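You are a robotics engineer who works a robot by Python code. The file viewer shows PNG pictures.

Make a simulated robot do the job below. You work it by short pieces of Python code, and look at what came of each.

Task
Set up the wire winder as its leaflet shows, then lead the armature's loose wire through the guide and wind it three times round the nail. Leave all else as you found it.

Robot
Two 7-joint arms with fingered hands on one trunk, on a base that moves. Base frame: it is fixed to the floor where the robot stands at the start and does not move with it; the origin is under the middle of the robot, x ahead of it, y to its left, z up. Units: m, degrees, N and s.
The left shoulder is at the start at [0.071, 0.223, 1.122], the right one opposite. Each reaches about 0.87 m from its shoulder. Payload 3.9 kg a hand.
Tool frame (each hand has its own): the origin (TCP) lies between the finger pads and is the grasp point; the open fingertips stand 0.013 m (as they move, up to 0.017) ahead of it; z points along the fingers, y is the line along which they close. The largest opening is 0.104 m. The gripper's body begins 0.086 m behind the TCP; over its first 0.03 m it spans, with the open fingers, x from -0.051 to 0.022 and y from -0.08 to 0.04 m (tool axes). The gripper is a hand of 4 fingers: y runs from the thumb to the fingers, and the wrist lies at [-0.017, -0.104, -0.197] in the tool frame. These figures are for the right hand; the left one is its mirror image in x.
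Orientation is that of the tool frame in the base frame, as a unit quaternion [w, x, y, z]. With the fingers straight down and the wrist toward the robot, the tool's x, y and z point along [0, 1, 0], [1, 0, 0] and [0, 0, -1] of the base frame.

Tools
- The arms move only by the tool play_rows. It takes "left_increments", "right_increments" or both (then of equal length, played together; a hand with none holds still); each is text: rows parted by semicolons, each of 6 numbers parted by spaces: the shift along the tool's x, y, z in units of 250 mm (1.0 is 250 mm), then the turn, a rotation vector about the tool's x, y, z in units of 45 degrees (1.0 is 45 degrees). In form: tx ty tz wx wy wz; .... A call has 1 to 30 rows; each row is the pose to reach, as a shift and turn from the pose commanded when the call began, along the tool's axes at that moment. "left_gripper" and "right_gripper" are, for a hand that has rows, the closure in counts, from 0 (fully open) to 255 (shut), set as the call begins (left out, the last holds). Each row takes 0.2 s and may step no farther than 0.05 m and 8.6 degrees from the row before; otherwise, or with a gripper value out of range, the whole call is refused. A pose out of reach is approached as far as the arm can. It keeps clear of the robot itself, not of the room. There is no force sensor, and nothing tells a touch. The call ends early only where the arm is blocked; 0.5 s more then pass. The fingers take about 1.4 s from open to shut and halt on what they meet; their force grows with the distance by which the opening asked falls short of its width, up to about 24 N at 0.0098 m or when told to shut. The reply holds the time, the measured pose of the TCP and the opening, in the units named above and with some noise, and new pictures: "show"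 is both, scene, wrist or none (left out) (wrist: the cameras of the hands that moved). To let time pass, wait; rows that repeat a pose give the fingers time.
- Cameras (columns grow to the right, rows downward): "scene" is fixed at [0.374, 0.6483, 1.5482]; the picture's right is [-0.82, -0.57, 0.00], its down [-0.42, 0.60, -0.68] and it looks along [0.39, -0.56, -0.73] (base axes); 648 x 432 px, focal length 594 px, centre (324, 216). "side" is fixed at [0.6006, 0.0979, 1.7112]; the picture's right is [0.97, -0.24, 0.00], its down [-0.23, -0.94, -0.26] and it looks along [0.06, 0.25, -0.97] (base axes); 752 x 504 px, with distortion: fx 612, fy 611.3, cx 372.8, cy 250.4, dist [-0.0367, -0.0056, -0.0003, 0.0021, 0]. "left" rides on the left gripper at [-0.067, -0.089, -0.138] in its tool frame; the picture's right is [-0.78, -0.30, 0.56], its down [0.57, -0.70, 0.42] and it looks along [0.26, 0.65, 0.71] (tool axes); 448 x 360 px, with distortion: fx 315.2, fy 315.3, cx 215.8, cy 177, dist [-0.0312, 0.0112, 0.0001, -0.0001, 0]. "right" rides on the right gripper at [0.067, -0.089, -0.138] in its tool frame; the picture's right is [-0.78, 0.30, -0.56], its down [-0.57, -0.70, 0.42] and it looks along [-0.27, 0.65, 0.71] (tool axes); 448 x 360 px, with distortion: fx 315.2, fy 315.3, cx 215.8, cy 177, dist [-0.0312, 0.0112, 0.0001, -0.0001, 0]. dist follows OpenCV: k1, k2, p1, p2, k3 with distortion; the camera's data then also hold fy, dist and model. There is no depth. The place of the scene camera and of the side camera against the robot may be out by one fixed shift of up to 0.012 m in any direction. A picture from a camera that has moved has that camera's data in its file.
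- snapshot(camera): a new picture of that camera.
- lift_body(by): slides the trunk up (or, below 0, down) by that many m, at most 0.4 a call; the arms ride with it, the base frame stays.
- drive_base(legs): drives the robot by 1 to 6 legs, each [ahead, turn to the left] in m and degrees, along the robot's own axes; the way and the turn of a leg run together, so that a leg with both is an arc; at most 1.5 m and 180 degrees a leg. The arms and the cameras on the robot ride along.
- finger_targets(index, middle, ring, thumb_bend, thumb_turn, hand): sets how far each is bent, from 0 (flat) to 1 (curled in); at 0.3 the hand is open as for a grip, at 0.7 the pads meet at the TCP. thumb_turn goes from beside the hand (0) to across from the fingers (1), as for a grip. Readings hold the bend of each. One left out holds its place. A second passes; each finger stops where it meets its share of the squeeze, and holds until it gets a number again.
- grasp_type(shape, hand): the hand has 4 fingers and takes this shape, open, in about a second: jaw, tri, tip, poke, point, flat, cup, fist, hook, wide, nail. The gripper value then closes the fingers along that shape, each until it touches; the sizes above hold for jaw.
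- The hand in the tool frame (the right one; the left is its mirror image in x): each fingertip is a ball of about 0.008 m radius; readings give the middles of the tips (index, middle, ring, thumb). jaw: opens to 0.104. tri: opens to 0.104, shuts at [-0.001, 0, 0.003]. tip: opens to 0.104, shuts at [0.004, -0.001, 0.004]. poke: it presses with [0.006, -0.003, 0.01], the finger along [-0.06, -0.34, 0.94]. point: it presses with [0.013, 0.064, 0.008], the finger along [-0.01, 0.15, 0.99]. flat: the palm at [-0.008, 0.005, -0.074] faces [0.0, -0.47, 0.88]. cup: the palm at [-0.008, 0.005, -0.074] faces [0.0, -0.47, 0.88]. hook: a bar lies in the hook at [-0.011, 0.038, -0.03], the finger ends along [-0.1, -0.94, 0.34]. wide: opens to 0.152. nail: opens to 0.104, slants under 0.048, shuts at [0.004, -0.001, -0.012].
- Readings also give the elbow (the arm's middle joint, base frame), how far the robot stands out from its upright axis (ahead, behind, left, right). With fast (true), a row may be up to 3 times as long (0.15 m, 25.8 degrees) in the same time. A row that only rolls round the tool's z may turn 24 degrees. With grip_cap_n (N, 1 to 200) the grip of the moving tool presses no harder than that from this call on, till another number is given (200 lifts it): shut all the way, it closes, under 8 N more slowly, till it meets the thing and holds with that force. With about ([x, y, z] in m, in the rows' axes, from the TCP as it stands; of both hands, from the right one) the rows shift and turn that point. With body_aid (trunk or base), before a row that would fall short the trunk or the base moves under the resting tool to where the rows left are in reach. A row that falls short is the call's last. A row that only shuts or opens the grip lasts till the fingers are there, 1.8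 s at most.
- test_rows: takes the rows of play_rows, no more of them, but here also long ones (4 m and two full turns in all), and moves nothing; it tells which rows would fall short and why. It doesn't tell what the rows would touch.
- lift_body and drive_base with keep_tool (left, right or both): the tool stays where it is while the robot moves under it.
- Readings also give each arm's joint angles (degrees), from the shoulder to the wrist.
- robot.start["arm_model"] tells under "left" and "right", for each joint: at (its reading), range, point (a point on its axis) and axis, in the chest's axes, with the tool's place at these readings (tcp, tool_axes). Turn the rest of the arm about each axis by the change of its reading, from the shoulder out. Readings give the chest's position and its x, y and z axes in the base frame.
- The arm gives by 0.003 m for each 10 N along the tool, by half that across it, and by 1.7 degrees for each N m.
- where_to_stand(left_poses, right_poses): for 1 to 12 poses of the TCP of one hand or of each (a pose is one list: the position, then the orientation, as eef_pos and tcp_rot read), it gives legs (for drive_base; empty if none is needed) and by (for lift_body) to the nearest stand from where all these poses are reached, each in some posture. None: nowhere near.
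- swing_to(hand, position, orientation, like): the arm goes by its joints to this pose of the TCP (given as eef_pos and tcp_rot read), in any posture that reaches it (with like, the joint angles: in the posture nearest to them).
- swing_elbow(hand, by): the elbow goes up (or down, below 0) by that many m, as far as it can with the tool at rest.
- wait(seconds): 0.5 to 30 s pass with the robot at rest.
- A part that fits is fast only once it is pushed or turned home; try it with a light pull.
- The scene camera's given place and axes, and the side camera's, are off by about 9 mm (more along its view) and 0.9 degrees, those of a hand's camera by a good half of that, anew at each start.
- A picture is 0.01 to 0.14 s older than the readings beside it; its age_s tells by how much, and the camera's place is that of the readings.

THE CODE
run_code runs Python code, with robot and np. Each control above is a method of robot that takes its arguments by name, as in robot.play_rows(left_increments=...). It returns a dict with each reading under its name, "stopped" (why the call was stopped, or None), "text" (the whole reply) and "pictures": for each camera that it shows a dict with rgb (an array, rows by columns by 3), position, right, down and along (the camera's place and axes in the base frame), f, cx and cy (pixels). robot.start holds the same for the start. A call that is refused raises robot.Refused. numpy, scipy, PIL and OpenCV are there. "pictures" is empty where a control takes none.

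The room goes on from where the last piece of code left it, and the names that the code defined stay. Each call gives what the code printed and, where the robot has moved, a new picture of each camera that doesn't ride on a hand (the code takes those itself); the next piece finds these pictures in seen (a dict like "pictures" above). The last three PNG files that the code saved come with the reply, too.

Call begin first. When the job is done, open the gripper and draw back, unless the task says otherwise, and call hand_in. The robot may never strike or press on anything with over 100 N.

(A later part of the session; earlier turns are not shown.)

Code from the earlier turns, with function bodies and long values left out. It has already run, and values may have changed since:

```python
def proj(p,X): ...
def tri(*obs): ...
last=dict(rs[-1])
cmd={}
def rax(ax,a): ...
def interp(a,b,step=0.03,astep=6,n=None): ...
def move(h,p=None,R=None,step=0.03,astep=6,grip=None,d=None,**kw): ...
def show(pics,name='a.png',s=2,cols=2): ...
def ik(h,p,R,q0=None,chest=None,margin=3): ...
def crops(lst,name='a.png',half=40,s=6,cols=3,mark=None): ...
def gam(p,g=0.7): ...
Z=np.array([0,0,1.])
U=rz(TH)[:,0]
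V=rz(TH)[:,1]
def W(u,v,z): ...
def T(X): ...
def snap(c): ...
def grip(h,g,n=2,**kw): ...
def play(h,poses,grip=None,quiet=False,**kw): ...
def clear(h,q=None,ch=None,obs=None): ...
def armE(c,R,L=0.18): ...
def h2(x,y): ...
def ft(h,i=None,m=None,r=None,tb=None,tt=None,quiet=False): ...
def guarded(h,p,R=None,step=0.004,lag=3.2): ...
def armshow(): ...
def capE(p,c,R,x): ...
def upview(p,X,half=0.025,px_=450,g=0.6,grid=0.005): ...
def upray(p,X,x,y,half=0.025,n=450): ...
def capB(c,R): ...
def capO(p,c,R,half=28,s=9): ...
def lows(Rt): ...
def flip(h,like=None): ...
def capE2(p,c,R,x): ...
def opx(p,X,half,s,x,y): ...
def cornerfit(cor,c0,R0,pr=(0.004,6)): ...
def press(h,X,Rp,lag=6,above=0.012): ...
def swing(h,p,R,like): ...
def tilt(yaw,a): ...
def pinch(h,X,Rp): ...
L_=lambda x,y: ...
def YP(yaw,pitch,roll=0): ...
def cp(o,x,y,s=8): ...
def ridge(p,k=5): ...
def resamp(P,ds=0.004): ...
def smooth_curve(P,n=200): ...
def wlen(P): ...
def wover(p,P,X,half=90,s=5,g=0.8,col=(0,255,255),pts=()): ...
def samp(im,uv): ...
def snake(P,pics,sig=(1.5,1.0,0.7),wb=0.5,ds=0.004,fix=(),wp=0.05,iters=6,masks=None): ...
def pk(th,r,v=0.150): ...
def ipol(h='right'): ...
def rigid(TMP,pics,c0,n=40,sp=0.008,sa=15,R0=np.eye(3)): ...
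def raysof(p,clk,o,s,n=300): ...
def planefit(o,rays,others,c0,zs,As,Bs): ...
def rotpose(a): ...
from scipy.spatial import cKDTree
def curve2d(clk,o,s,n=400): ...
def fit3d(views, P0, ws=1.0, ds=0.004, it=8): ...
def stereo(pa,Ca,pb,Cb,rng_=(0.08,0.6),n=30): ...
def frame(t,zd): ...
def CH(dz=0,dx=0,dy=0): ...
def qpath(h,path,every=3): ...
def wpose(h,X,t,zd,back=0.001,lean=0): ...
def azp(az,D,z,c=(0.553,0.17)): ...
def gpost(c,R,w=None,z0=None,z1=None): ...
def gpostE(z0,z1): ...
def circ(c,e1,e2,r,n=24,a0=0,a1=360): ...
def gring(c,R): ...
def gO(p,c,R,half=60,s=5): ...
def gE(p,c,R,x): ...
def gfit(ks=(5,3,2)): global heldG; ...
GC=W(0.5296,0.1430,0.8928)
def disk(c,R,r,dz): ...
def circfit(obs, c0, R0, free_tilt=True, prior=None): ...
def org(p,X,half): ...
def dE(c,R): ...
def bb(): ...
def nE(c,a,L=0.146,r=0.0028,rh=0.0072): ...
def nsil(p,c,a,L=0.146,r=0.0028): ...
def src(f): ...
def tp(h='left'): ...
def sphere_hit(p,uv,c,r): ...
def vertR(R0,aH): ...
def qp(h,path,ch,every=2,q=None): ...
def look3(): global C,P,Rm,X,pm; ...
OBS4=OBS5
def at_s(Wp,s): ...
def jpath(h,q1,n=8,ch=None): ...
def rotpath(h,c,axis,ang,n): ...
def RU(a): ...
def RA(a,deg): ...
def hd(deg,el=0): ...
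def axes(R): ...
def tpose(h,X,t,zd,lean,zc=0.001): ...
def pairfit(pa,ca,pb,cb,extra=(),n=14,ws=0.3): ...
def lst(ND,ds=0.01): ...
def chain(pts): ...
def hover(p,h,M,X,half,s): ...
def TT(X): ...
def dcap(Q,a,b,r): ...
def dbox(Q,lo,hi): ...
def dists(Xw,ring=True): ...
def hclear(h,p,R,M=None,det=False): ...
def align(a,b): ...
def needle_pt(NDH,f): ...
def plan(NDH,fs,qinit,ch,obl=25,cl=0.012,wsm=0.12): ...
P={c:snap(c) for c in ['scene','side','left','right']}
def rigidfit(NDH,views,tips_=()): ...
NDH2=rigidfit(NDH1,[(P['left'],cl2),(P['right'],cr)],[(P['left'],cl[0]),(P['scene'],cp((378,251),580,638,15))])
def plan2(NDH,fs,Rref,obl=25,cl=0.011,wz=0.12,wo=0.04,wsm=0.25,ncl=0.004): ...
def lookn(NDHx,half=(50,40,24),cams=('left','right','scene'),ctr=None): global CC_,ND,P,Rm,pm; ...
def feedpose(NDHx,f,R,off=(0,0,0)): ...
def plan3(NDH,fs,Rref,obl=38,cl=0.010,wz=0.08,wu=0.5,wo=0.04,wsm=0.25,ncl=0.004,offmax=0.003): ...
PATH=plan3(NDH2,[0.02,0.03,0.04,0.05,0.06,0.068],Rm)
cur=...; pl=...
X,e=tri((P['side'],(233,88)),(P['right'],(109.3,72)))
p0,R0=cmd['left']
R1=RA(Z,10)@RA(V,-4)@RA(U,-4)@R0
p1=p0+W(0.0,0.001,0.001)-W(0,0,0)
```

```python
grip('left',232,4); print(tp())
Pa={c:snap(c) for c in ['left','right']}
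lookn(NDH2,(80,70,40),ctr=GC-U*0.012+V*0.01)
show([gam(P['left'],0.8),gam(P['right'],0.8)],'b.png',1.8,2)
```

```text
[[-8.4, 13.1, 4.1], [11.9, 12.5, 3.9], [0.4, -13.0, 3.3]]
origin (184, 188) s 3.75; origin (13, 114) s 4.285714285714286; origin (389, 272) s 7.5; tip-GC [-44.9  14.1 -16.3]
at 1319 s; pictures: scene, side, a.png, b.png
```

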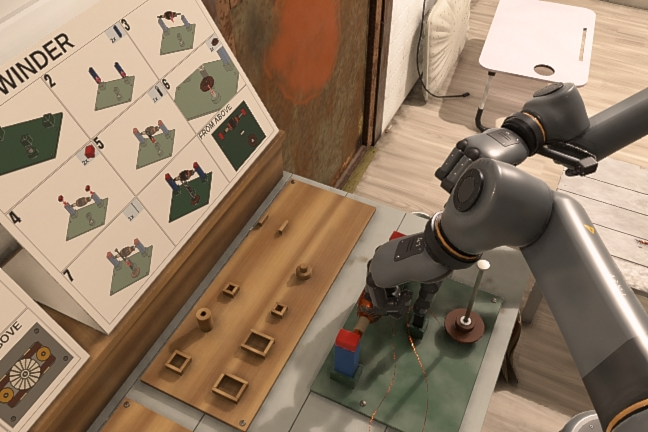

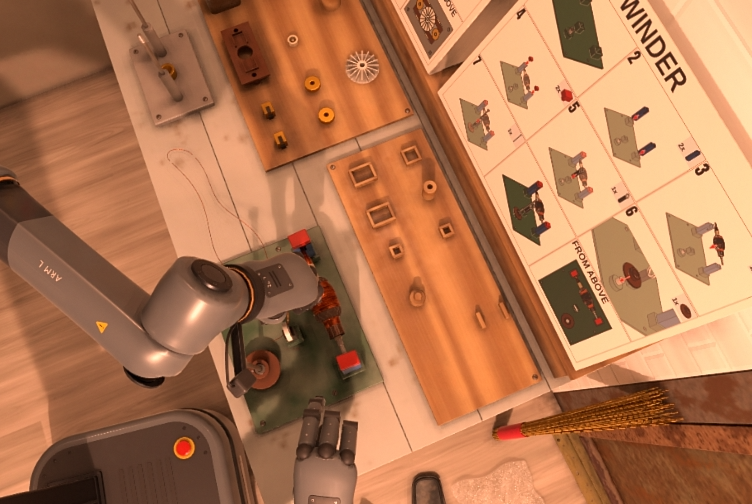

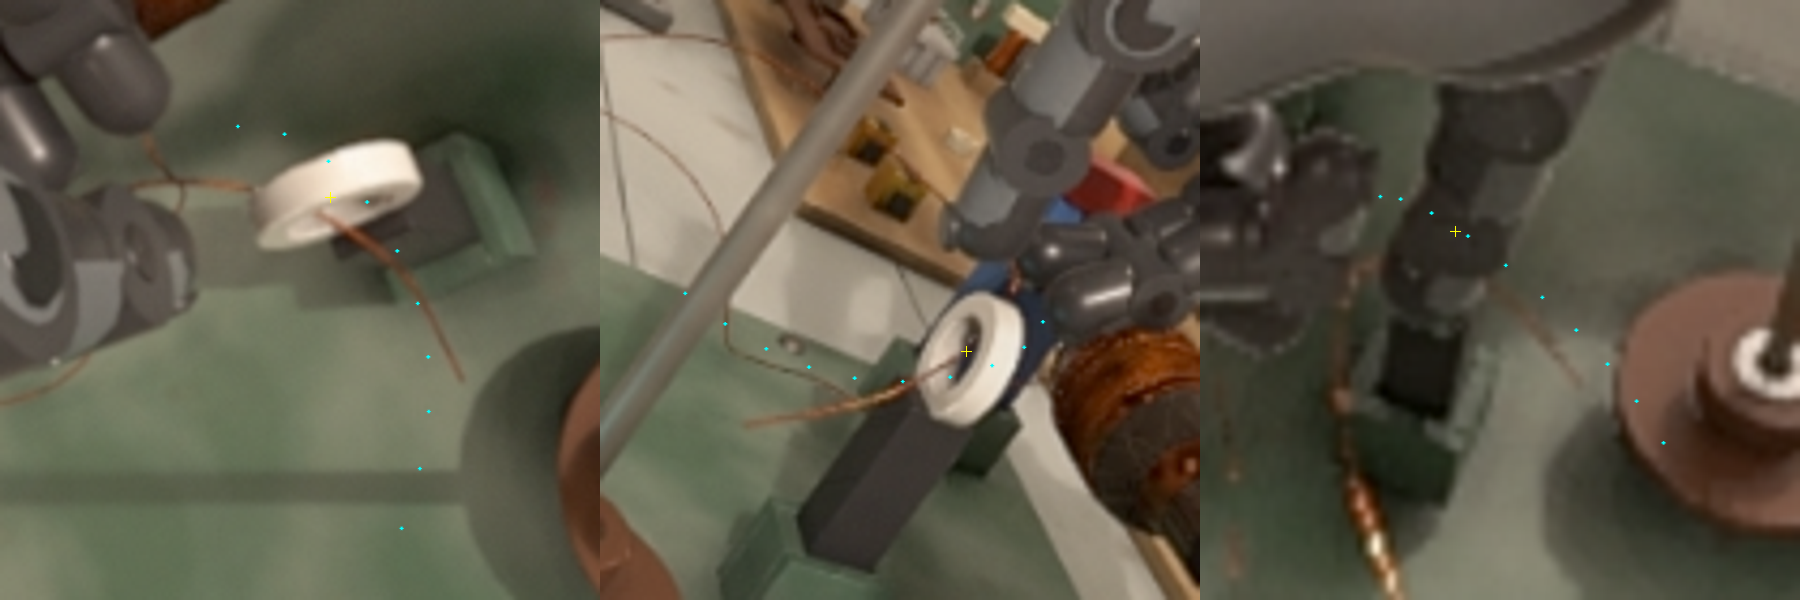

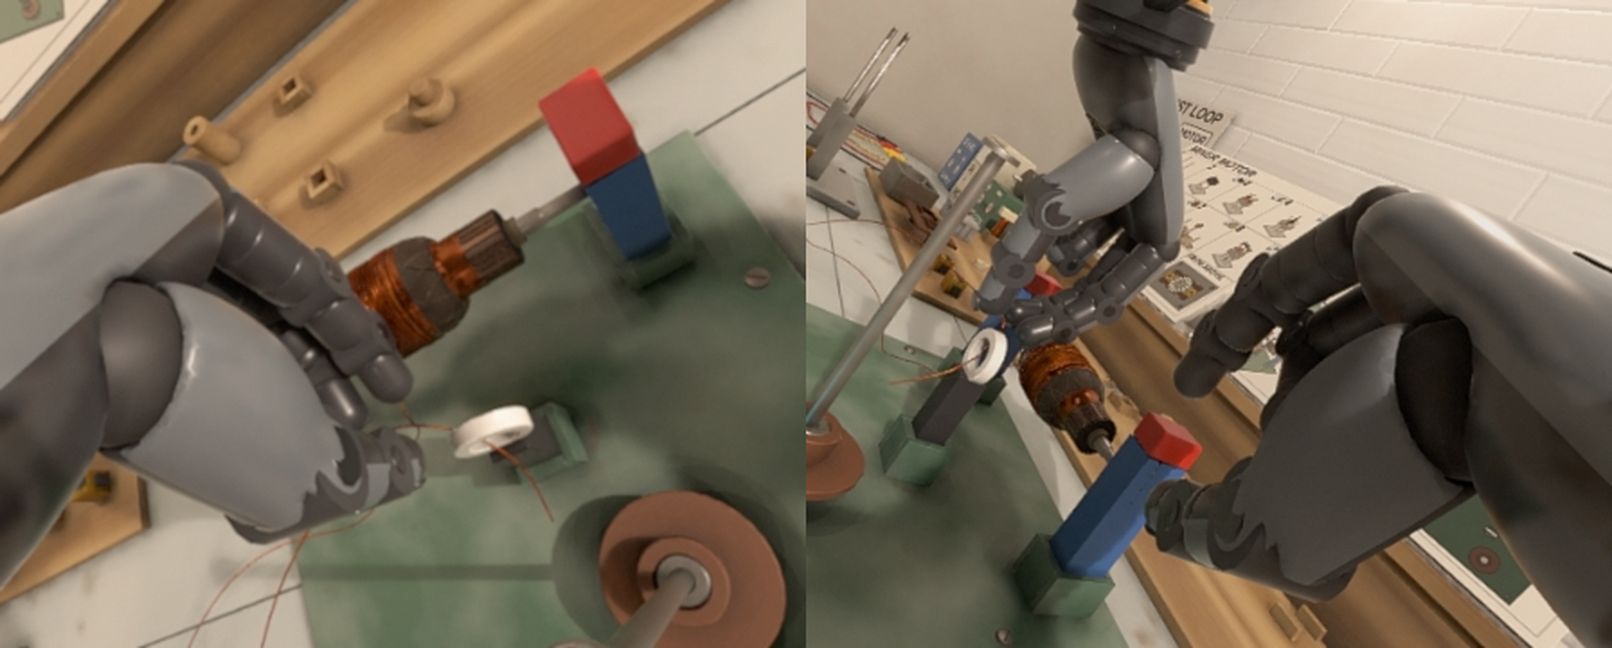

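```python
Pr=[P['right']]
move('left',d=Z*0.008,step=0.003); Pr.append(snap('right'))
grip('left',205,3); Pr.append(snap('right'))
move('left',d=Z*0.014,step=0.004); Pr.append(snap('right'))
crops([(p,GC+Z*0.005) for p in Pr],'a.png',half=56,s=4,cols=4)
P={c:snap(c) for c in ['left','right']}
show([gam(P['left'],0.8),gam(P['right'],0.8)],'b.png',1.8,2)
```

```text
left uvz [0.5424 0.1696 0.9202] err mm [-0.1 -0.4  1.1] deg [-0.1  0.1 -0.1] w 0.0087
left uvz [0.5415 0.1695 0.9344] err mm [-0.9 -0.5  1.3] deg [-0.2  0.  -0.3] w 0.0193
crop origin 46 135; crop origin 46 135; crop origin 46 135; crop origin 46 135;
at 1322 s; pictures: scene, side, a.png, b.png
```

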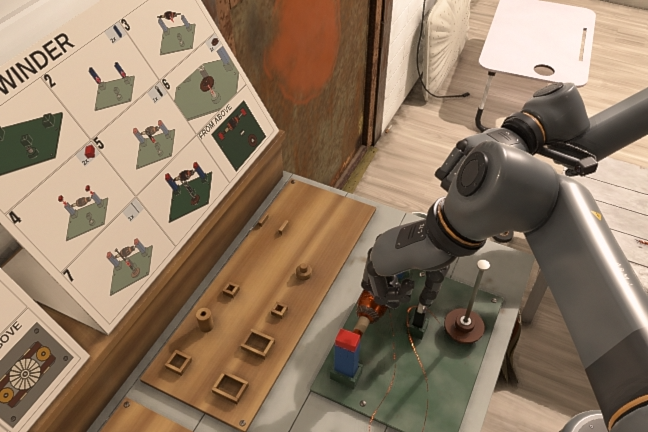

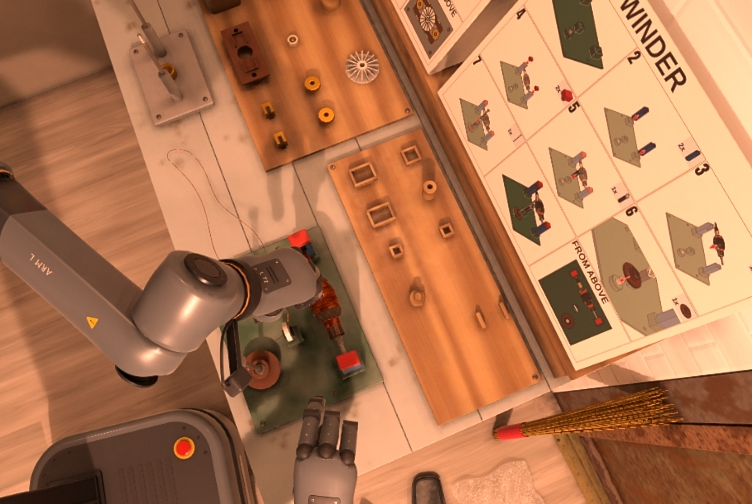

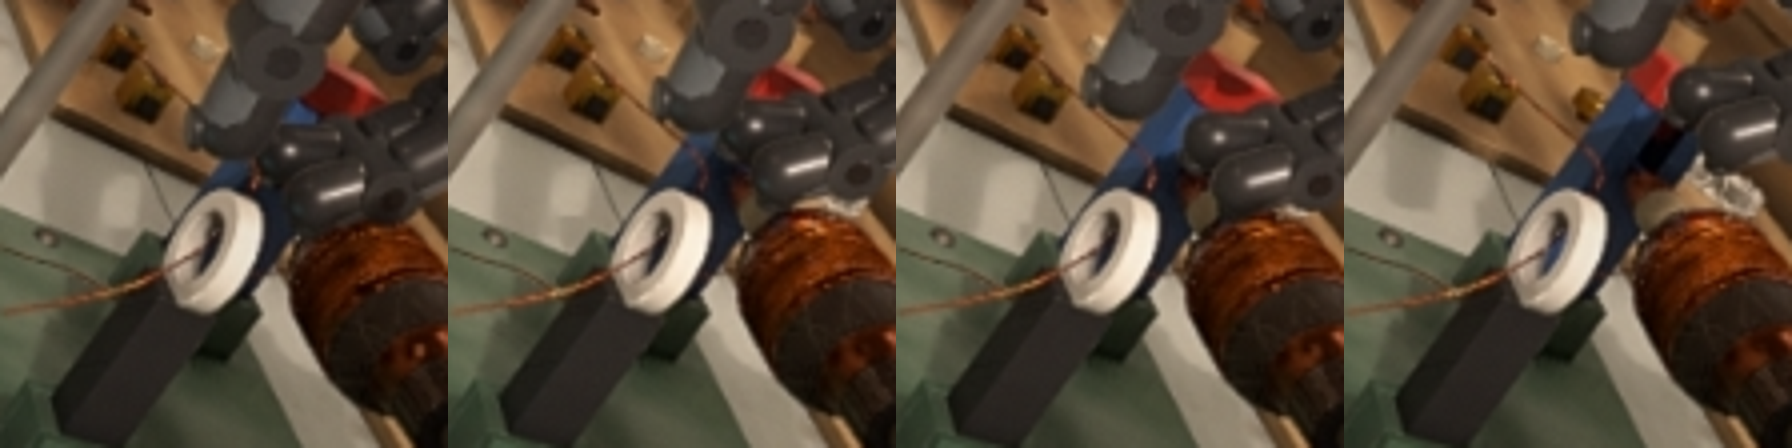

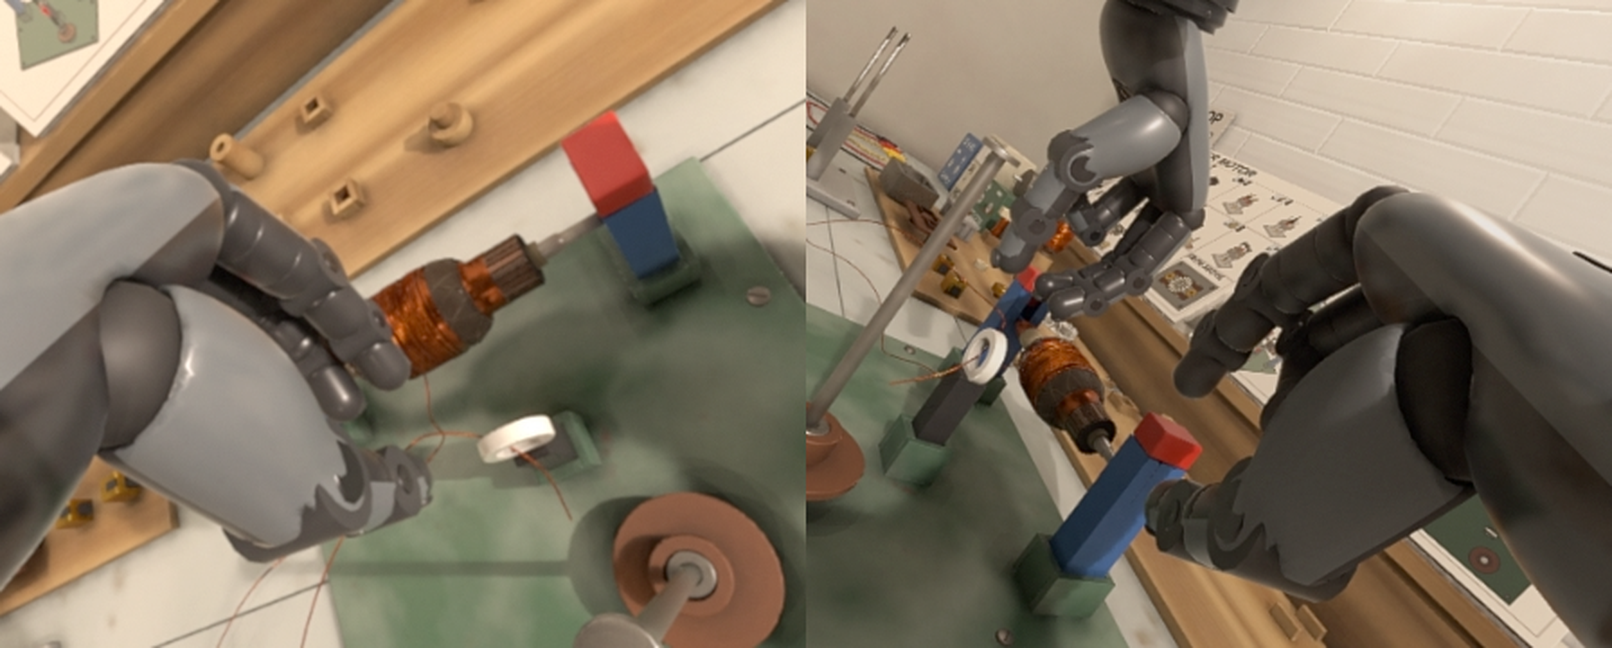

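```python
Pq=dict(P)
show([wover(P['left'],None,(280,255),half=50,s=7),wover(P['right'],None,(85,195),half=44,s=8)],'a.png',1,2)
move('left',d=Z*0.05+V*0.02,step=0.012)
P={c:snap(c) for c in ['scene','side','left','right']}
show([wover(P['scene'],None,(410,360),half=72,s=6),wover(P['left'],None,GC,half=72,s=6)],'b.png',1,2)
```

```text
origin (230, 205) s 7; origin (41, 151) s 8; left uvz [0.5422 0.1891 0.9852] err mm [-0.3 -0.9  2.1] deg [-0.2  0.  -0.3] w 0.0193
origin (338, 288) s 6; origin (260, 166) s 6;
at 1324 s; pictures: scene, side, a.png, b.png
```

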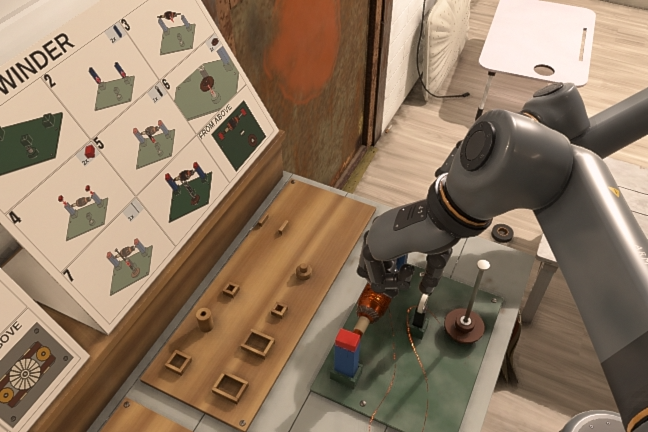

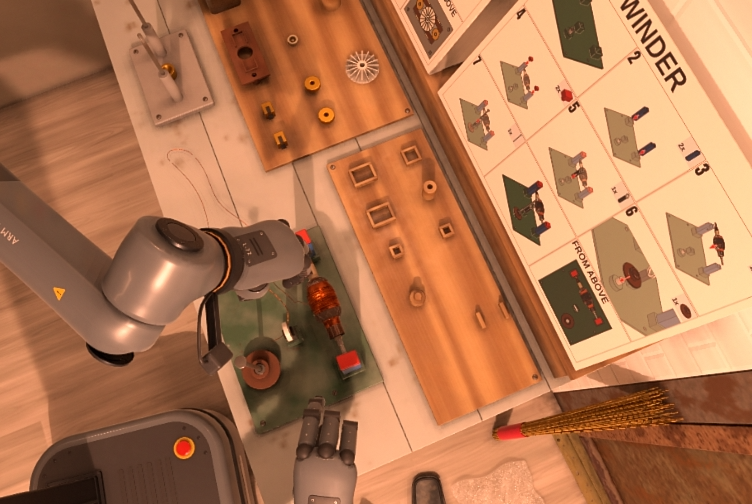

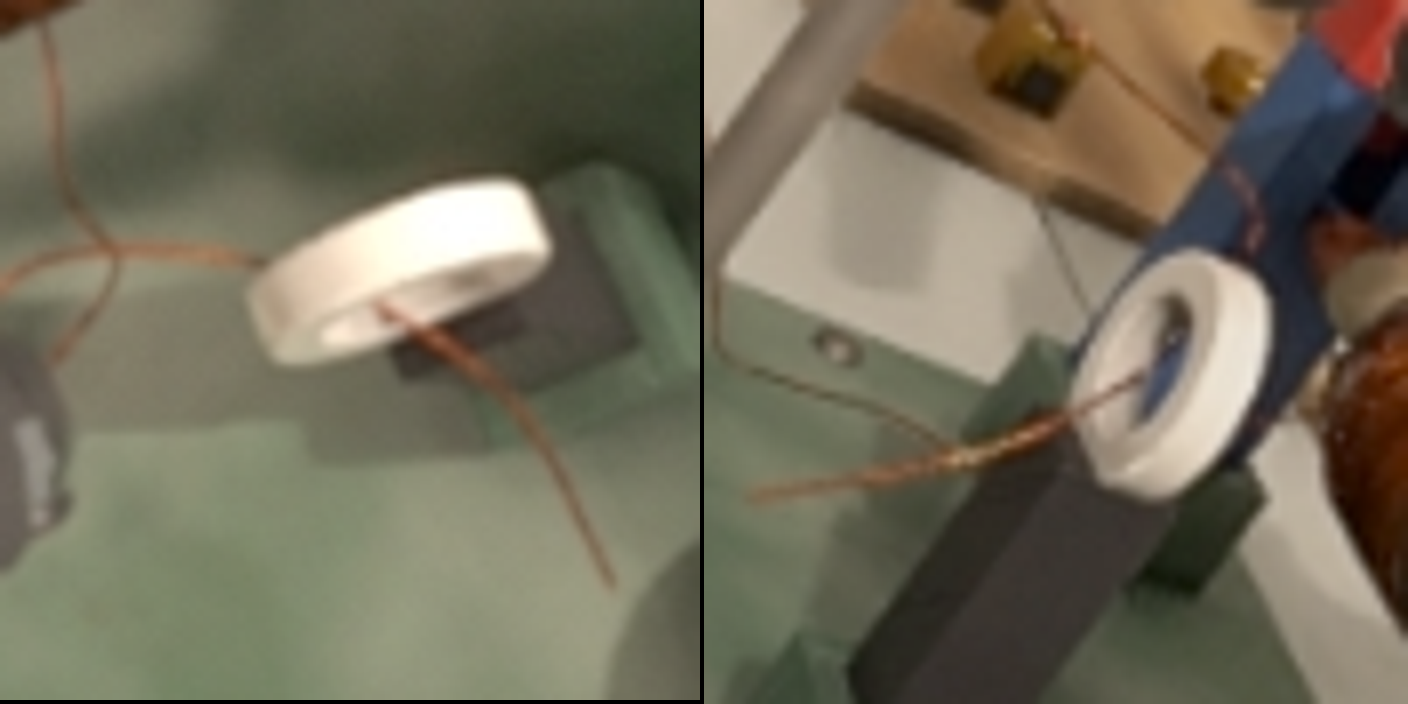

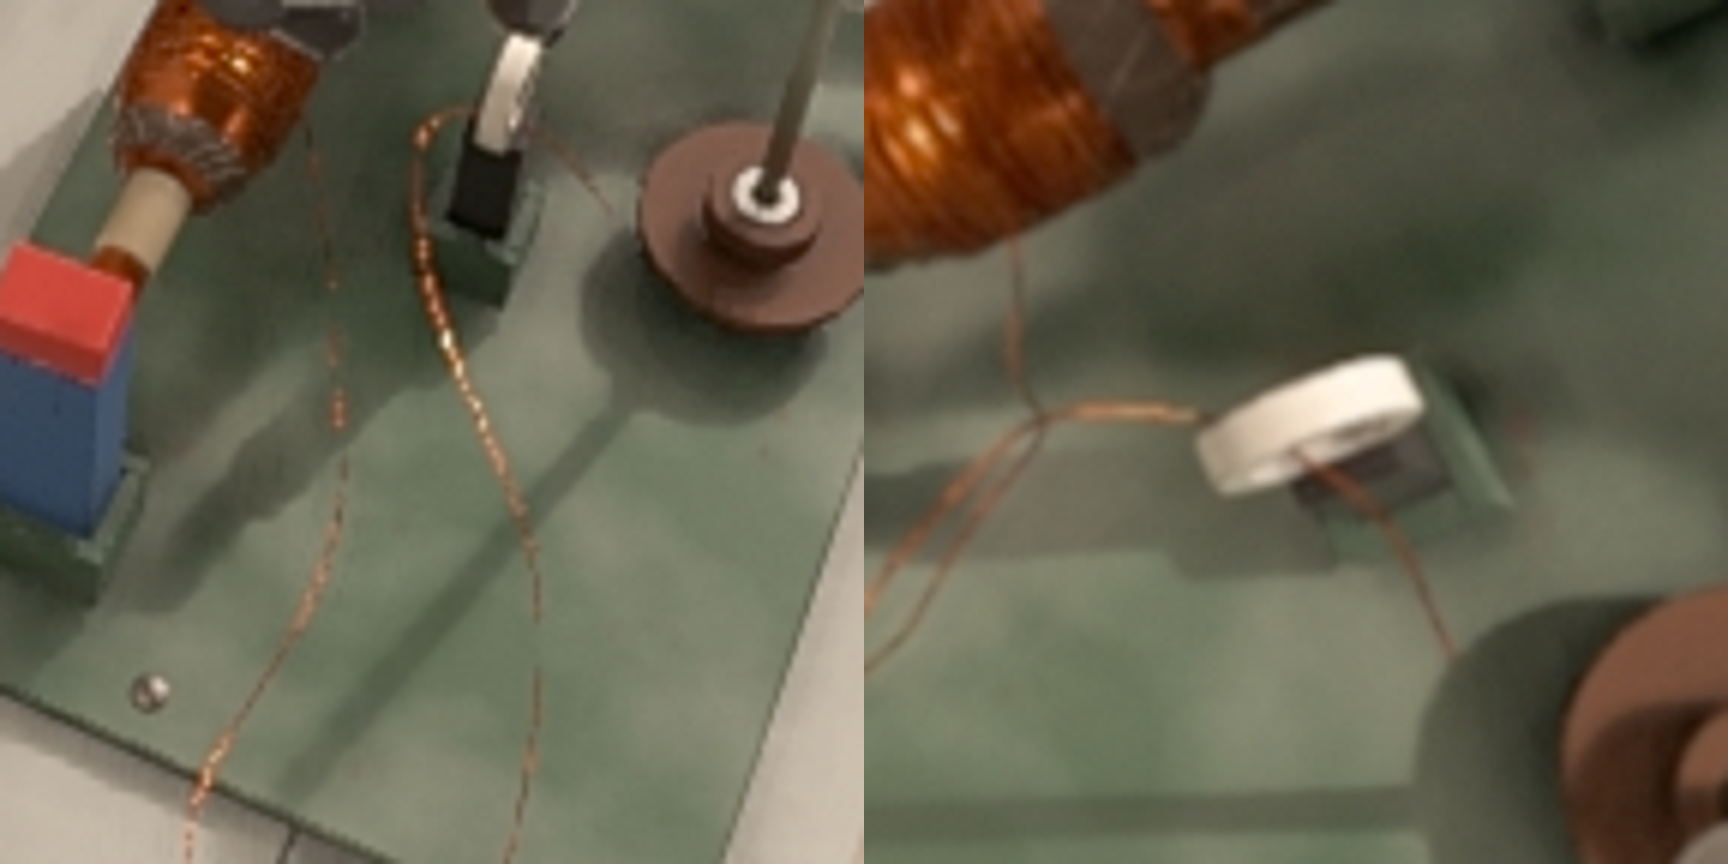

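```python
cl=curve2d([(611,586),(585,530),(555,470),(520,410),(480,368),(430,335),(383,308)],(230,205),7)
cr=curve2d([(x-704,y) for x,y in [(748,497),(820,488),(890,478),(960,460),(1030,432),(1090,404),(1143,375)]],(41,151),8)
cl3=curve2d([(x-864,y) for x,y in [(1455,662),(1430,605),(1405,555),(1375,515),(1340,483),(1300,456)]],(260,166),6)
csn=curve2d([(610,213),(585,180),(560,152),(533,131)],(338,288),6)
NE=pairfit(Pq['left'],cl,Pq['right'],cr,[(P['left'],cl3),(P['scene'],csn)],n=8)
lst(NE,0.005)
X,e=tri((Pq['left'],cl[0]),(Pq['right'],cr[0]),(P['left'],cl3[0]),(P['scene'],csn[0])); print(T(X),e)
```

```text
rms px 0.35
0.0 [0.5028 0.1428 0.8636] [-0.78  0.14 -0.61] [-47.1 -22.4 125.6] [ 0.22 -0.62  0.75]
0.005 [0.5067 0.1421 0.8666] [-0.78  0.13 -0.62] [-48.2 -19.3 121.8] [ 0.21 -0.62  0.76]
0.01 [0.5105 0.1415 0.8698] [-0.76  0.1  -0.64] [-49.2 -16.2 118. ] [ 0.17 -0.6   0.78]
0.015 [0.5143 0.1411 0.873 ] [-0.74  0.03 -0.67] [-49.9 -13.2 114. ] [ 0.1  -0.59  0.8 ]
0.02 [0.5179 0.1411 0.8764] [-0.71 -0.08 -0.7 ] [-50.2 -10.3 110. ] [-0.02 -0.56  0.83]
0.025 [0.5214 0.1419 0.88  ] [-0.67 -0.21 -0.71] [-49.7  -7.6 105.8] [-0.15 -0.55  0.82]
0.03 [0.5246 0.1432 0.8835] [-0.66 -0.31 -0.69] [-48.7  -4.9 101.8] [-0.25 -0.55  0.79]
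0.035 [0.5279 0.145  0.8869] [-0.65 -0.35 -0.67] [-47.2  -2.1  97.9] [-0.29 -0.56  0.77]
0.03608127509922848
[0.5017 0.143  0.8627] [0.9, 0.5, 0.9, 0.5]
at 1324 s; pictures: none, as the robot has not moved
```

```python
def hmodel(shape_,o):  # o: half opening of the tip centres in mm
    k=o-4
    idx=chain([((-7-k*0.1,4.5+k,3.6),8),((-9-k*0.05,19+k*0.85,-11+k*0.12),9),((-12,38+k*0.45,-33+k*0.1),11),((-14,33,-78),13)])
    if shape_=='tri': mid=chain([((11,2+k*1.1,3.5),8),((11,17+k*0.9,-10+k*0.12),9),((11,40+k*0.45,-33+k*0.1),11),((10,35,-80),13)])
    else: mid=chain([((11,-4,-48),8),((11,10,-36),9),((11,34,-40),11),((10,35,-80),13)])
    ring=chain([((30,-6,-56),8),((31,5,-42),9),((33,30,-42),11),((33,30,-82),13)])
    th=chain([((0,-3-k,3),8.5),((0,-12-k*0.85,-18),10),((0,-30-k*0.55,-45),14),((-3,-45-k*0.2,-75),22),((0,-55,-100),28)])
    return np.array(idx+mid+ring+th+chain([((10,0,-100),38),((12,-35,-125),40),((15,-70,-150),42)])+chain([((-67,-89,-138),26),((-10,-80,-165),12)]))/1000
_d0=dists
def dists(Xw,ring=True):
    o=_d0(Xw,ring=False); Q=TT(Xw)
    if ring:
        d=Q-[0.5296,0.143,0.8928]; rr=np.hypot(d[:,1],d[:,2])
        o['guide']=np.minimum.reduce([np.hypot(np.maximum(abs(d[:,0])-0.0033,0),np.maximum(np.maximum(rr-0.0123,0.007-rr),0)),dbox(Q,(0.5235,0.137,0.82),(0.5357,0.149,0.881)),dbox(Q,(0.519,0.1325,0.82),(0.540,0.1535,0.846))])
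    rr=np.hypot(Q[:,0]-0.4729,Q[:,1]-0.1156)
    o['plate']=np.minimum.reduce([dbox(Q,(0.42,-0.06,0.76),(1,1.3,0.825)),np.hypot(np.maximum(rr-0.0265,0),np.maximum(Q[:,2]-0.842,0)),np.hypot(np.maximum(rr-0.013,0),np.maximum(Q[:,2]-0.852,0))])
    return o
def wpose2(X,t,roll,lean,skew,back=0.0005):
    t,z=frame(t,-Z); z=RA(t,roll)@z; x=-t; Rp=np.stack([x,np.cross(z,x),z],1)@rax((0,1,0),-lean)
    R=Rp@rax((0,0,1),-skew); return np.array(X)-R@np.array([-0.0035,-0.0003,0.003-back]),R
XW,tW=at_s(NE,0.008)
Mo=hmodel('tip',17); Mc=hmodel('tip',4)
for roll in (-40,-25,-10,10,25,40):
    for lean in (10,22,34):
        for skew in (15,30):
            p,R=wpose2(XW,tW,roll,lean,skew); a=hclear('left',p,R,Mo,det=True); b=hclear('left',p,R,Mc,det=True)
            if min(min(a.values()),min(b.values()))>=3: print(roll,lean,skew,'z',T(R[:,2]).round(2),'y',T(R[:,1]).round(2),a,min(b.values()))
```

```text
at 1324 s; pictures: none, as the robot has not moved
```

```python
for roll in (-45,-30,-15,15,30):
    for lean in (10,25,38):
        for skew in (0,25):
            p,R=wpose2(XW,tW,roll,lean,skew); a=hclear('left',p,R,Mo,det=True); b=hclear('left',p,R,Mc,det=True)
            print(roll,lean,skew,'z',T(R[:,2]).round(2),'y',T(R[:,1]).round(2),list(a.values()),list(b.values()))
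```

```text
-45 10 0 z [ 0.4   0.64 -0.65] y [ 0.33 -0.77 -0.55] [43, 36, -18, 8, 5] [43, 36, -18, 13, 4]
-45 10 25 z [ 0.4   0.64 -0.65] y [ 0.66 -0.7  -0.28] [42, 38, -15, 19, 2] [42, 38, -15, 19, 5]
-45 25 0 z [ 0.17  0.62 -0.76] y [ 0.33 -0.77 -0.55] [29, 24, -30, 11, 6] [29, 24, -30, 17, 4]
-45 25 25 z [ 0.17  0.62 -0.76] y [ 0.69 -0.63 -0.36] [27, 26, -23, 19, 2] [27, 26, -23, 20, 5]
-45 38 0 z [-0.04  0.57 -0.82] y [ 0.33 -0.77 -0.55] [17, 9, -9, 12, 6] [17, 9, -9, 18, 4]
-45 38 25 z [-0.04  0.57 -0.82] y [ 0.7  -0.57 -0.43] [14, 15, -32, 18, 1] [14, 15, -32, 20, 1]
-30 10 0 z [ 0.47  0.43 -0.77] y [ 0.18 -0.9  -0.39] [51, 44, -38, 11, 7] [51, 44, -38, 14, 3]
-30 10 25 z [ 0.47  0.43 -0.77] y [ 0.53 -0.84 -0.14] [47, 44, -34, 19, 6] [47, 44, -34, 20, 5]
-30 25 0 z [ 0.23  0.42 -0.88] y [ 0.18 -0.9  -0.39] [36, 31, -27, 12, 7] [36, 31, -27, 18, 3]
-30 25 25 z [ 0.23  0.42 -0.88] y [ 0.57 -0.79 -0.23] [31, 33, -36, 18, 5] [31, 33, -36, 20, 5]
-30 38 0 z [ 0.01  0.4  -0.92] y [ 0.18 -0.9  -0.39] [24, 18, -3, 12, 4] [24, 18, -3, 19, 3]
-30 38 25 z [ 0.01  0.4  -0.92] y [ 0.58 -0.75 -0.32] [18, 24, -12, 17, -1] [18, 24, -12, 20, -1]
-15 10 0 z [ 0.5   0.18 -0.85] y [ 0.02 -0.98 -0.2 ] [52, 51, -38, 13, 5] [53, 51, -38, 16, 3]
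-15 10 25 z [ 0.5   0.18 -0.85] y [ 0.38 -0.92  0.02] [50, 51, -34, 19, 9] [50, 51, -34, 20, 4]
-15 25 0 z [ 0.25  0.2  -0.95] y [ 0.02 -0.98 -0.2 ] [42, 37, -25, 14, 5] [42, 37, -25, 19, 3]
-15 25 25 z [ 0.25  0.2  -0.95] y [ 0.42 -0.9  -0.08] [34, 39, -25, 19, 4] [34, 39, -25, 20, 4]
-15 38 0 z [ 0.03  0.2  -0.98] y [ 0.02 -0.98 -0.2 ] [29, 26, -2, 15, 2] [29, 26, -2, 19, 2]
-15 38 25 z [ 0.03  0.2  -0.98] y [ 0.44 -0.88 -0.17] [21, 30, -4, 18, -3] [21, 30, -4, 20, -3]
15 10 0 z [ 0.42 -0.32 -0.85] y [-0.31 -0.93  0.2 ] [49, 65, -13, 15, 1] [52, 65, -12, 20, 2]
15 10 25 z [ 0.42 -0.32 -0.85] y [ 0.08 -0.92  0.39] [47, 64, -7, 22, 6] [47, 64, -5, 21, 3]
15 25 0 z [ 0.18 -0.26 -0.95] y [-0.31 -0.93  0.2 ] [39, 51, -9, 16, 0] [39, 51, -7, 20, 2]
15 25 25 z [ 0.18 -0.26 -0.95] y [ 0.12 -0.95  0.29] [33, 49, 2, 21, 1] [33, 49, 3, 21, 1]
15 38 0 z [-0.03 -0.2  -0.98] y [-0.31 -0.93  0.2 ] [29, 36, 0, 16, -1] [29, 36, 1, 21, -1]
15 38 25 z [-0.03 -0.2  -0.98] y [ 0.13 -0.97  0.2 ] [21, 39, 13, 21, -7] [21, 39, 13, 21, -7]
30 10 0 z [ 0.32 -0.55 -0.77] y [-0.44 -0.81  0.39] [45, 46, -5, 17, -2] [48, 46, 0, 20, 2]
30 10 25 z [ 0.32 -0.55 -0.77] y [-0.04 -0.82  0.56] [40, 59, 1, 23, 3] [40, 59, 4, 22, 2]
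30 25 0 z [ 0.09 -0.47 -0.88] y [-0.44 -0.81  0.39] [35, 27, -5, 17, -3] [36, 27, 1, 21, 0]
30 25 25 z [ 0.09 -0.47 -0.88] y [-0.02 -0.88  0.47] [28, 39, 8, 23, 0] [28, 39, 9, 22, 0]
30 38 0 z [-0.11 -0.38 -0.92] y [-0.44 -0.81  0.39] [24, 12, -1, 18, -3] [25, 12, 4, 22, -3]
30 38 25 z [-0.11 -0.38 -0.92] y [-0.02 -0.92  0.39] [18, 23, 14, 22, -7] [18, 23, 15, 22, -7]
at 1324 s; pictures: none, as the robot has not moved
```

```python
XW,tW=at_s(NE,0.007)
for roll in (30,40,50,60):
    for lean in (0,10,20):
        for skew in (20,35):
            p,R=wpose2(XW,tW,roll,lean,skew); a=hclear('left',p,R,Mo,det=True); b=hclear('left',p,R,Mc,det=True)
            if min(a.values())>=0: 
                c=ik('left',p,R,np.array([10,80,-60,120,40,-20,20.]),CH(0.05))
                print(roll,lean,skew,'z',T(R[:,2]).round(2),'y',T(R[:,1]).round(2),a,list(b.values()),c[0].round(0),round(clear('left',c[0],CH(0.05),obs=OBS4),3))
```

```text
30 0 35 z [ 0.46 -0.58 -0.68] y [ 0.08 -0.73  0.68] {'arm': 46, 'post': 74, 'nail': 3, 'plate': 23, 'guide': 6} [46, 74, 5, 22, 4] [ 15.  58. -71.  77.  24.  50.   2.] 0.045
30 10 35 z [ 0.31 -0.55 -0.78] y [ 0.12 -0.79  0.61] {'arm': 38, 'post': 61, 'nail': 7, 'plate': 24, 'guide': 6} [38, 61, 9, 22, 4] [ 22.  62. -78.  78.  21.  46.  14.] 0.063
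30 20 20 z [ 0.16 -0.5  -0.85] y [-0.12 -0.86  0.49] {'arm': 34, 'post': 42, 'nail': 1, 'plate': 21, 'guide': 3} [34, 42, 4, 21, 3] [ 38.  61. -94.  71.  11.  52.  21.] 0.043
30 20 35 z [ 0.16 -0.5  -0.85] y [ 0.14 -0.84  0.52] {'arm': 30, 'post': 49, 'nail': 11, 'plate': 24, 'guide': 2} [30, 49, 13, 22, 2] [ 31.  63. -86.  76.  16.  45.  27.] 0.056
40 0 20 z [ 0.37 -0.71 -0.6 ] y [-0.22 -0.69  0.69] {'arm': 44, 'post': 56, 'nail': 4, 'plate': 14, 'guide': 1} [44, 56, 9, 14, 3] [ 25.  52. -82.  58.  16.  70.   3.] 0.012
40 0 35 z [ 0.37 -0.71 -0.6 ] y [ 0.02 -0.64  0.77] {'arm': 40, 'post': 60, 'nail': 9, 'plate': 22, 'guide': 4} [40, 60, 13, 23, 3] [ 21.  52. -78.  62.  22.  66.  10.] 0.024
40 10 20 z [ 0.23 -0.68 -0.7 ] y [-0.2  -0.74  0.65] {'arm': 37, 'post': 38, 'nail': 4, 'plate': 22, 'guide': 1} [37, 38, 9, 22, 3] [ 31.  53. -87.  57.  13.  69.  13.] 0.035
40 10 35 z [ 0.23 -0.68 -0.7 ] y [ 0.05 -0.71  0.7 ] {'arm': 33, 'post': 47, 'nail': 11, 'plate': 22, 'guide': 5} [33, 47, 14, 23, 3] [ 26.  55. -83.  63.  19.  63.  19.] 0.04
40 20 20 z [ 0.08 -0.63 -0.78] y [-0.19 -0.77  0.6 ] {'arm': 30, 'post': 21, 'nail': 5, 'plate': 22, 'guide': 1} [30, 21, 10, 22, 3] [ 37.  52. -94.  54.   9.  70.  23.] 0.023
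40 20 35 z [ 0.08 -0.63 -0.78] y [ 0.07 -0.77  0.63] {'arm': 26, 'post': 32, 'nail': 14, 'plate': 23, 'guide': 1} [26, 32, 16, 23, 1] [ 33.  55. -89.  61.  14.  62.  30.] 0.038
50 0 35 z [ 0.28 -0.82 -0.5 ] y [-0.03 -0.53  0.85] {'arm': 34, 'post': 48, 'nail': 17, 'plate': 3, 'guide': 3} [34, 48, 21, 3, 3] [ 27.  41. -87.  40.  26.  86.  16.] -0.011
50 10 35 z [ 0.14 -0.79 -0.6 ] y [-0.01 -0.61  0.79] {'arm': 27, 'post': 33, 'nail': 17, 'plate': 21, 'guide': 3} [27, 33, 21, 23, 3] [ 31.  43. -91.  41.  22.  83.  23.] 0.009
50 20 20 z [-0.   -0.73 -0.69] y [-0.26 -0.66  0.7 ] {'arm': 25, 'post': 3, 'nail': 12, 'plate': 24, 'guide': 0} [25, 3, 17, 22, 2] [  40.   37. -109.   27.   22.   93.   21.] 0.009
50 20 35 z [-0.   -0.73 -0.69] y [ 0.   -0.69  0.73] {'arm': 21, 'post': 15, 'nail': 18, 'plate': 22, 'guide': 0} [21, 15, 21, 23, 0] [ 36.  44. -96.  39.  19.  83.  31.] 0.024
60 10 35 z [ 0.04 -0.87 -0.49] y [-0.05 -0.49  0.87] {'arm': 22, 'post': 19, 'nail': 21, 'plate': 5, 'guide': 2} [22, 19, 26, 5, 3] [  39.   28. -143.   20.   71.  104.   23.] -0.006
60 20 35 z [-0.1  -0.81 -0.58] y [-0.05 -0.58  0.81] {'arm': 16, 'post': 1, 'nail': 20, 'plate': 20, 'guide': 1} [16, 1, 26, 23, 1] [  42.   29. -144.   19.   63.  103.   29.] 0.014
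at 1324 s; pictures: none, as the robot has not moved
```

```python
show([gam(P['left'],0.8),gam(P['right'],0.8)],'b.png',2,2)
show([wover(P['side'],None,(205,195),half=60,s=7),wover(P['right'],None,(70,150),half=70,s=6)],'a.png',1,2)
```

```text
origin (145, 135) s 7; origin (0, 80) s 6;
at 1324 s; pictures: b.png, a.png
```

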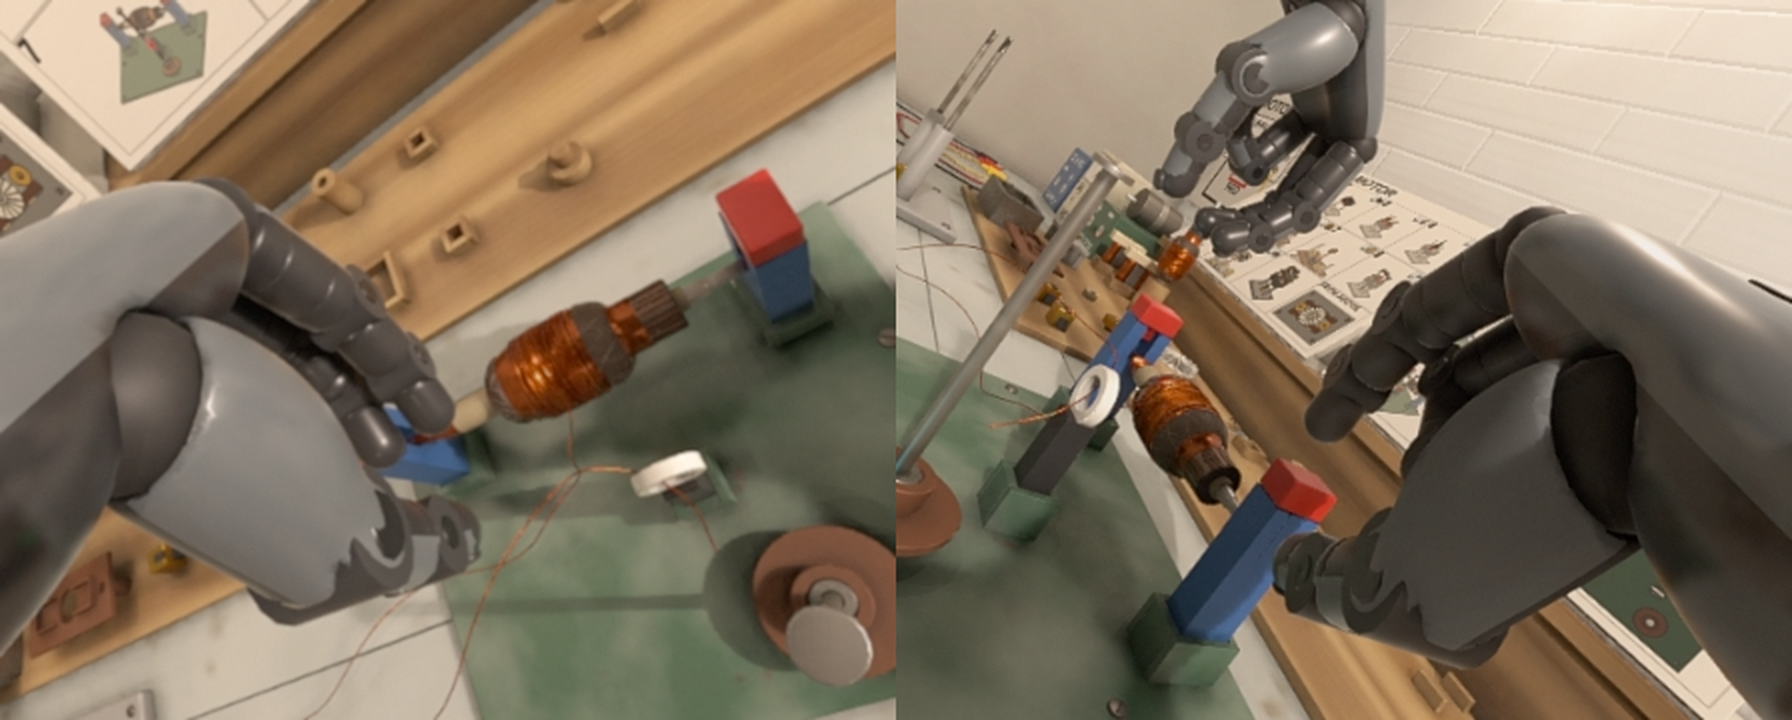

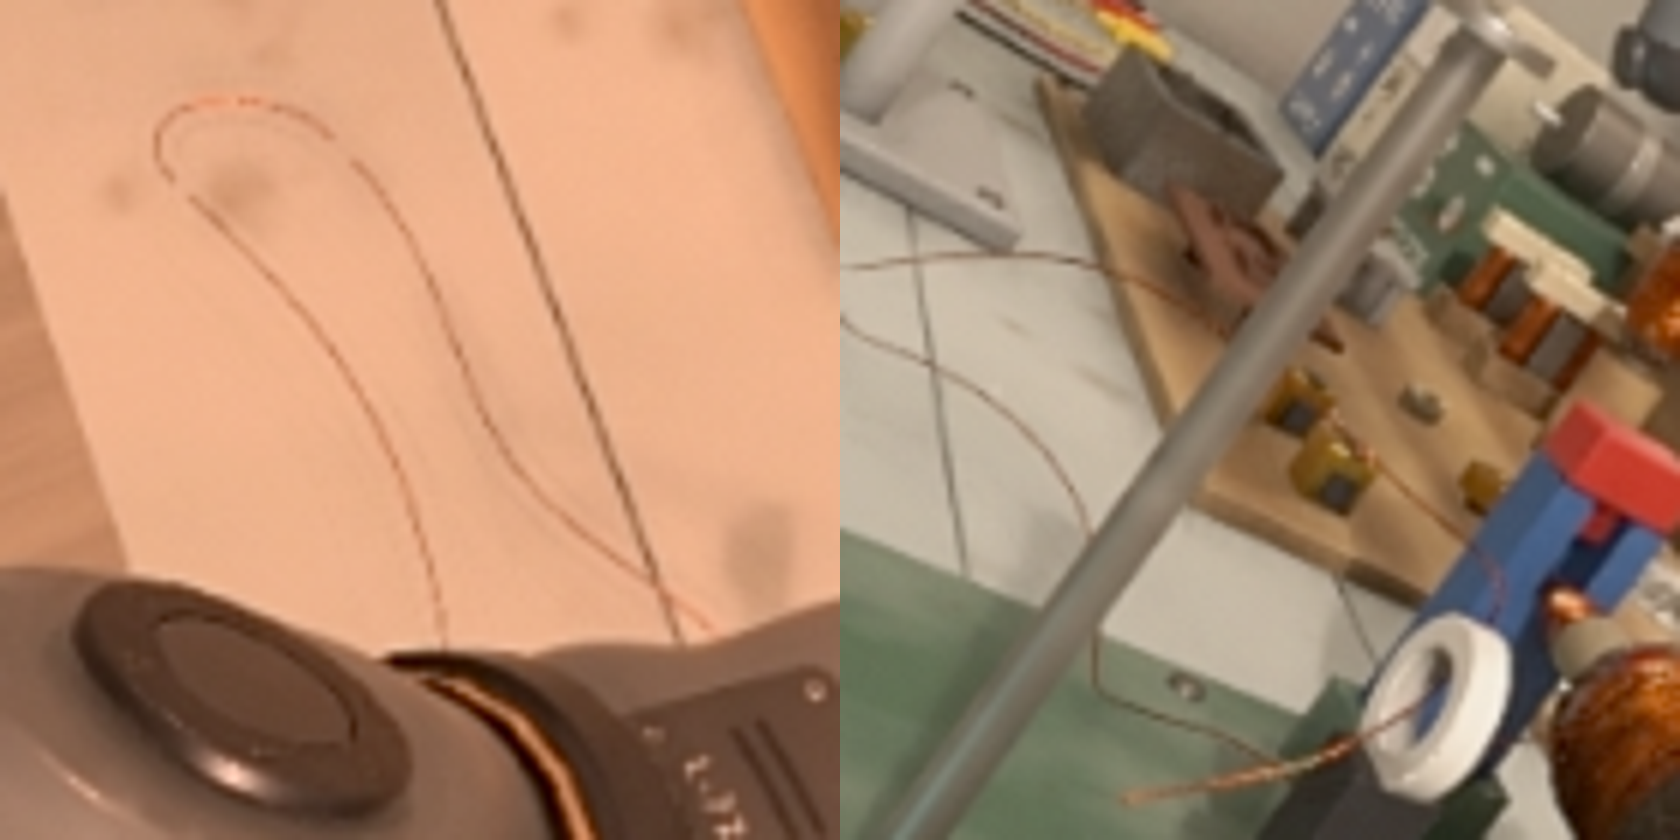

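```python
csn=curve2d([(470,112),(435,120),(420,150),(418,210),(427,275),(447,345),(480,415),(512,495),(535,570),(538,650),(532,750),(510,860)],(338,288),6)
cr=curve2d([(x-840,y) for x,y in [(1493,615),(1502,585),(1485,548),(1425,505),(1365,452),(1300,395),(1230,335),(1170,295),(1100,266),(1020,255),(930,260),(845,270)]],(0,80),6)
cl=curve2d([(632,472),(600,469),(572,474),(545,503),(515,545),(490,590),(472,635),(458,675),(436,716)],(0,0),2)
out=stereo(P['scene'],csn,P['right'],cr,rng_=(0.6,0.85),n=14)
for X,d,i in out: print(T(X),round(d,1),i,np.round(cKDTree(cl).query(proj(P['left'],X)),1))
```

```text
[0.5332 0.1641 0.9098] 0.1 37 [ 9.2 45. ]
[0.5401 0.1728 0.9061] 0.2 29 [ 1.7 78. ]
[0.5359 0.1868 0.9047] 0.2 63 [  0.6 122. ]
[0.5292 0.1997 0.9041] 0.2 100 [  1. 165.]
[0.5218 0.2114 0.9042] 0.2 137 [  1.3 207. ]
[0.5128 0.2219 0.9046] 0.2 177 [  1. 249.]
[0.5037 0.2314 0.9046] 0.1 215 [  1.3 289. ]
[0.4959 0.24   0.9026] 0.2 248 [  1.4 323. ]
[0.4884 0.2482 0.8988] 0.2 281 [  0.1 353. ]
[0.4831 0.2569 0.8933] 0.2 309 [  0.7 375. ]
[0.4795 0.2659 0.8874] 0.2 331 [  0.7 392. ]
[0.4762 0.2751 0.881 ] 0.0 353 [  3.6 399. ]
[0.4737 0.2845 0.8748] 0.1 372 [  9.3 399. ]
[0.4724 0.2945 0.869 ] 0.1 385 [ 14.7 399. ]
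at 1324 s; pictures: none, as the robot has not moved
```

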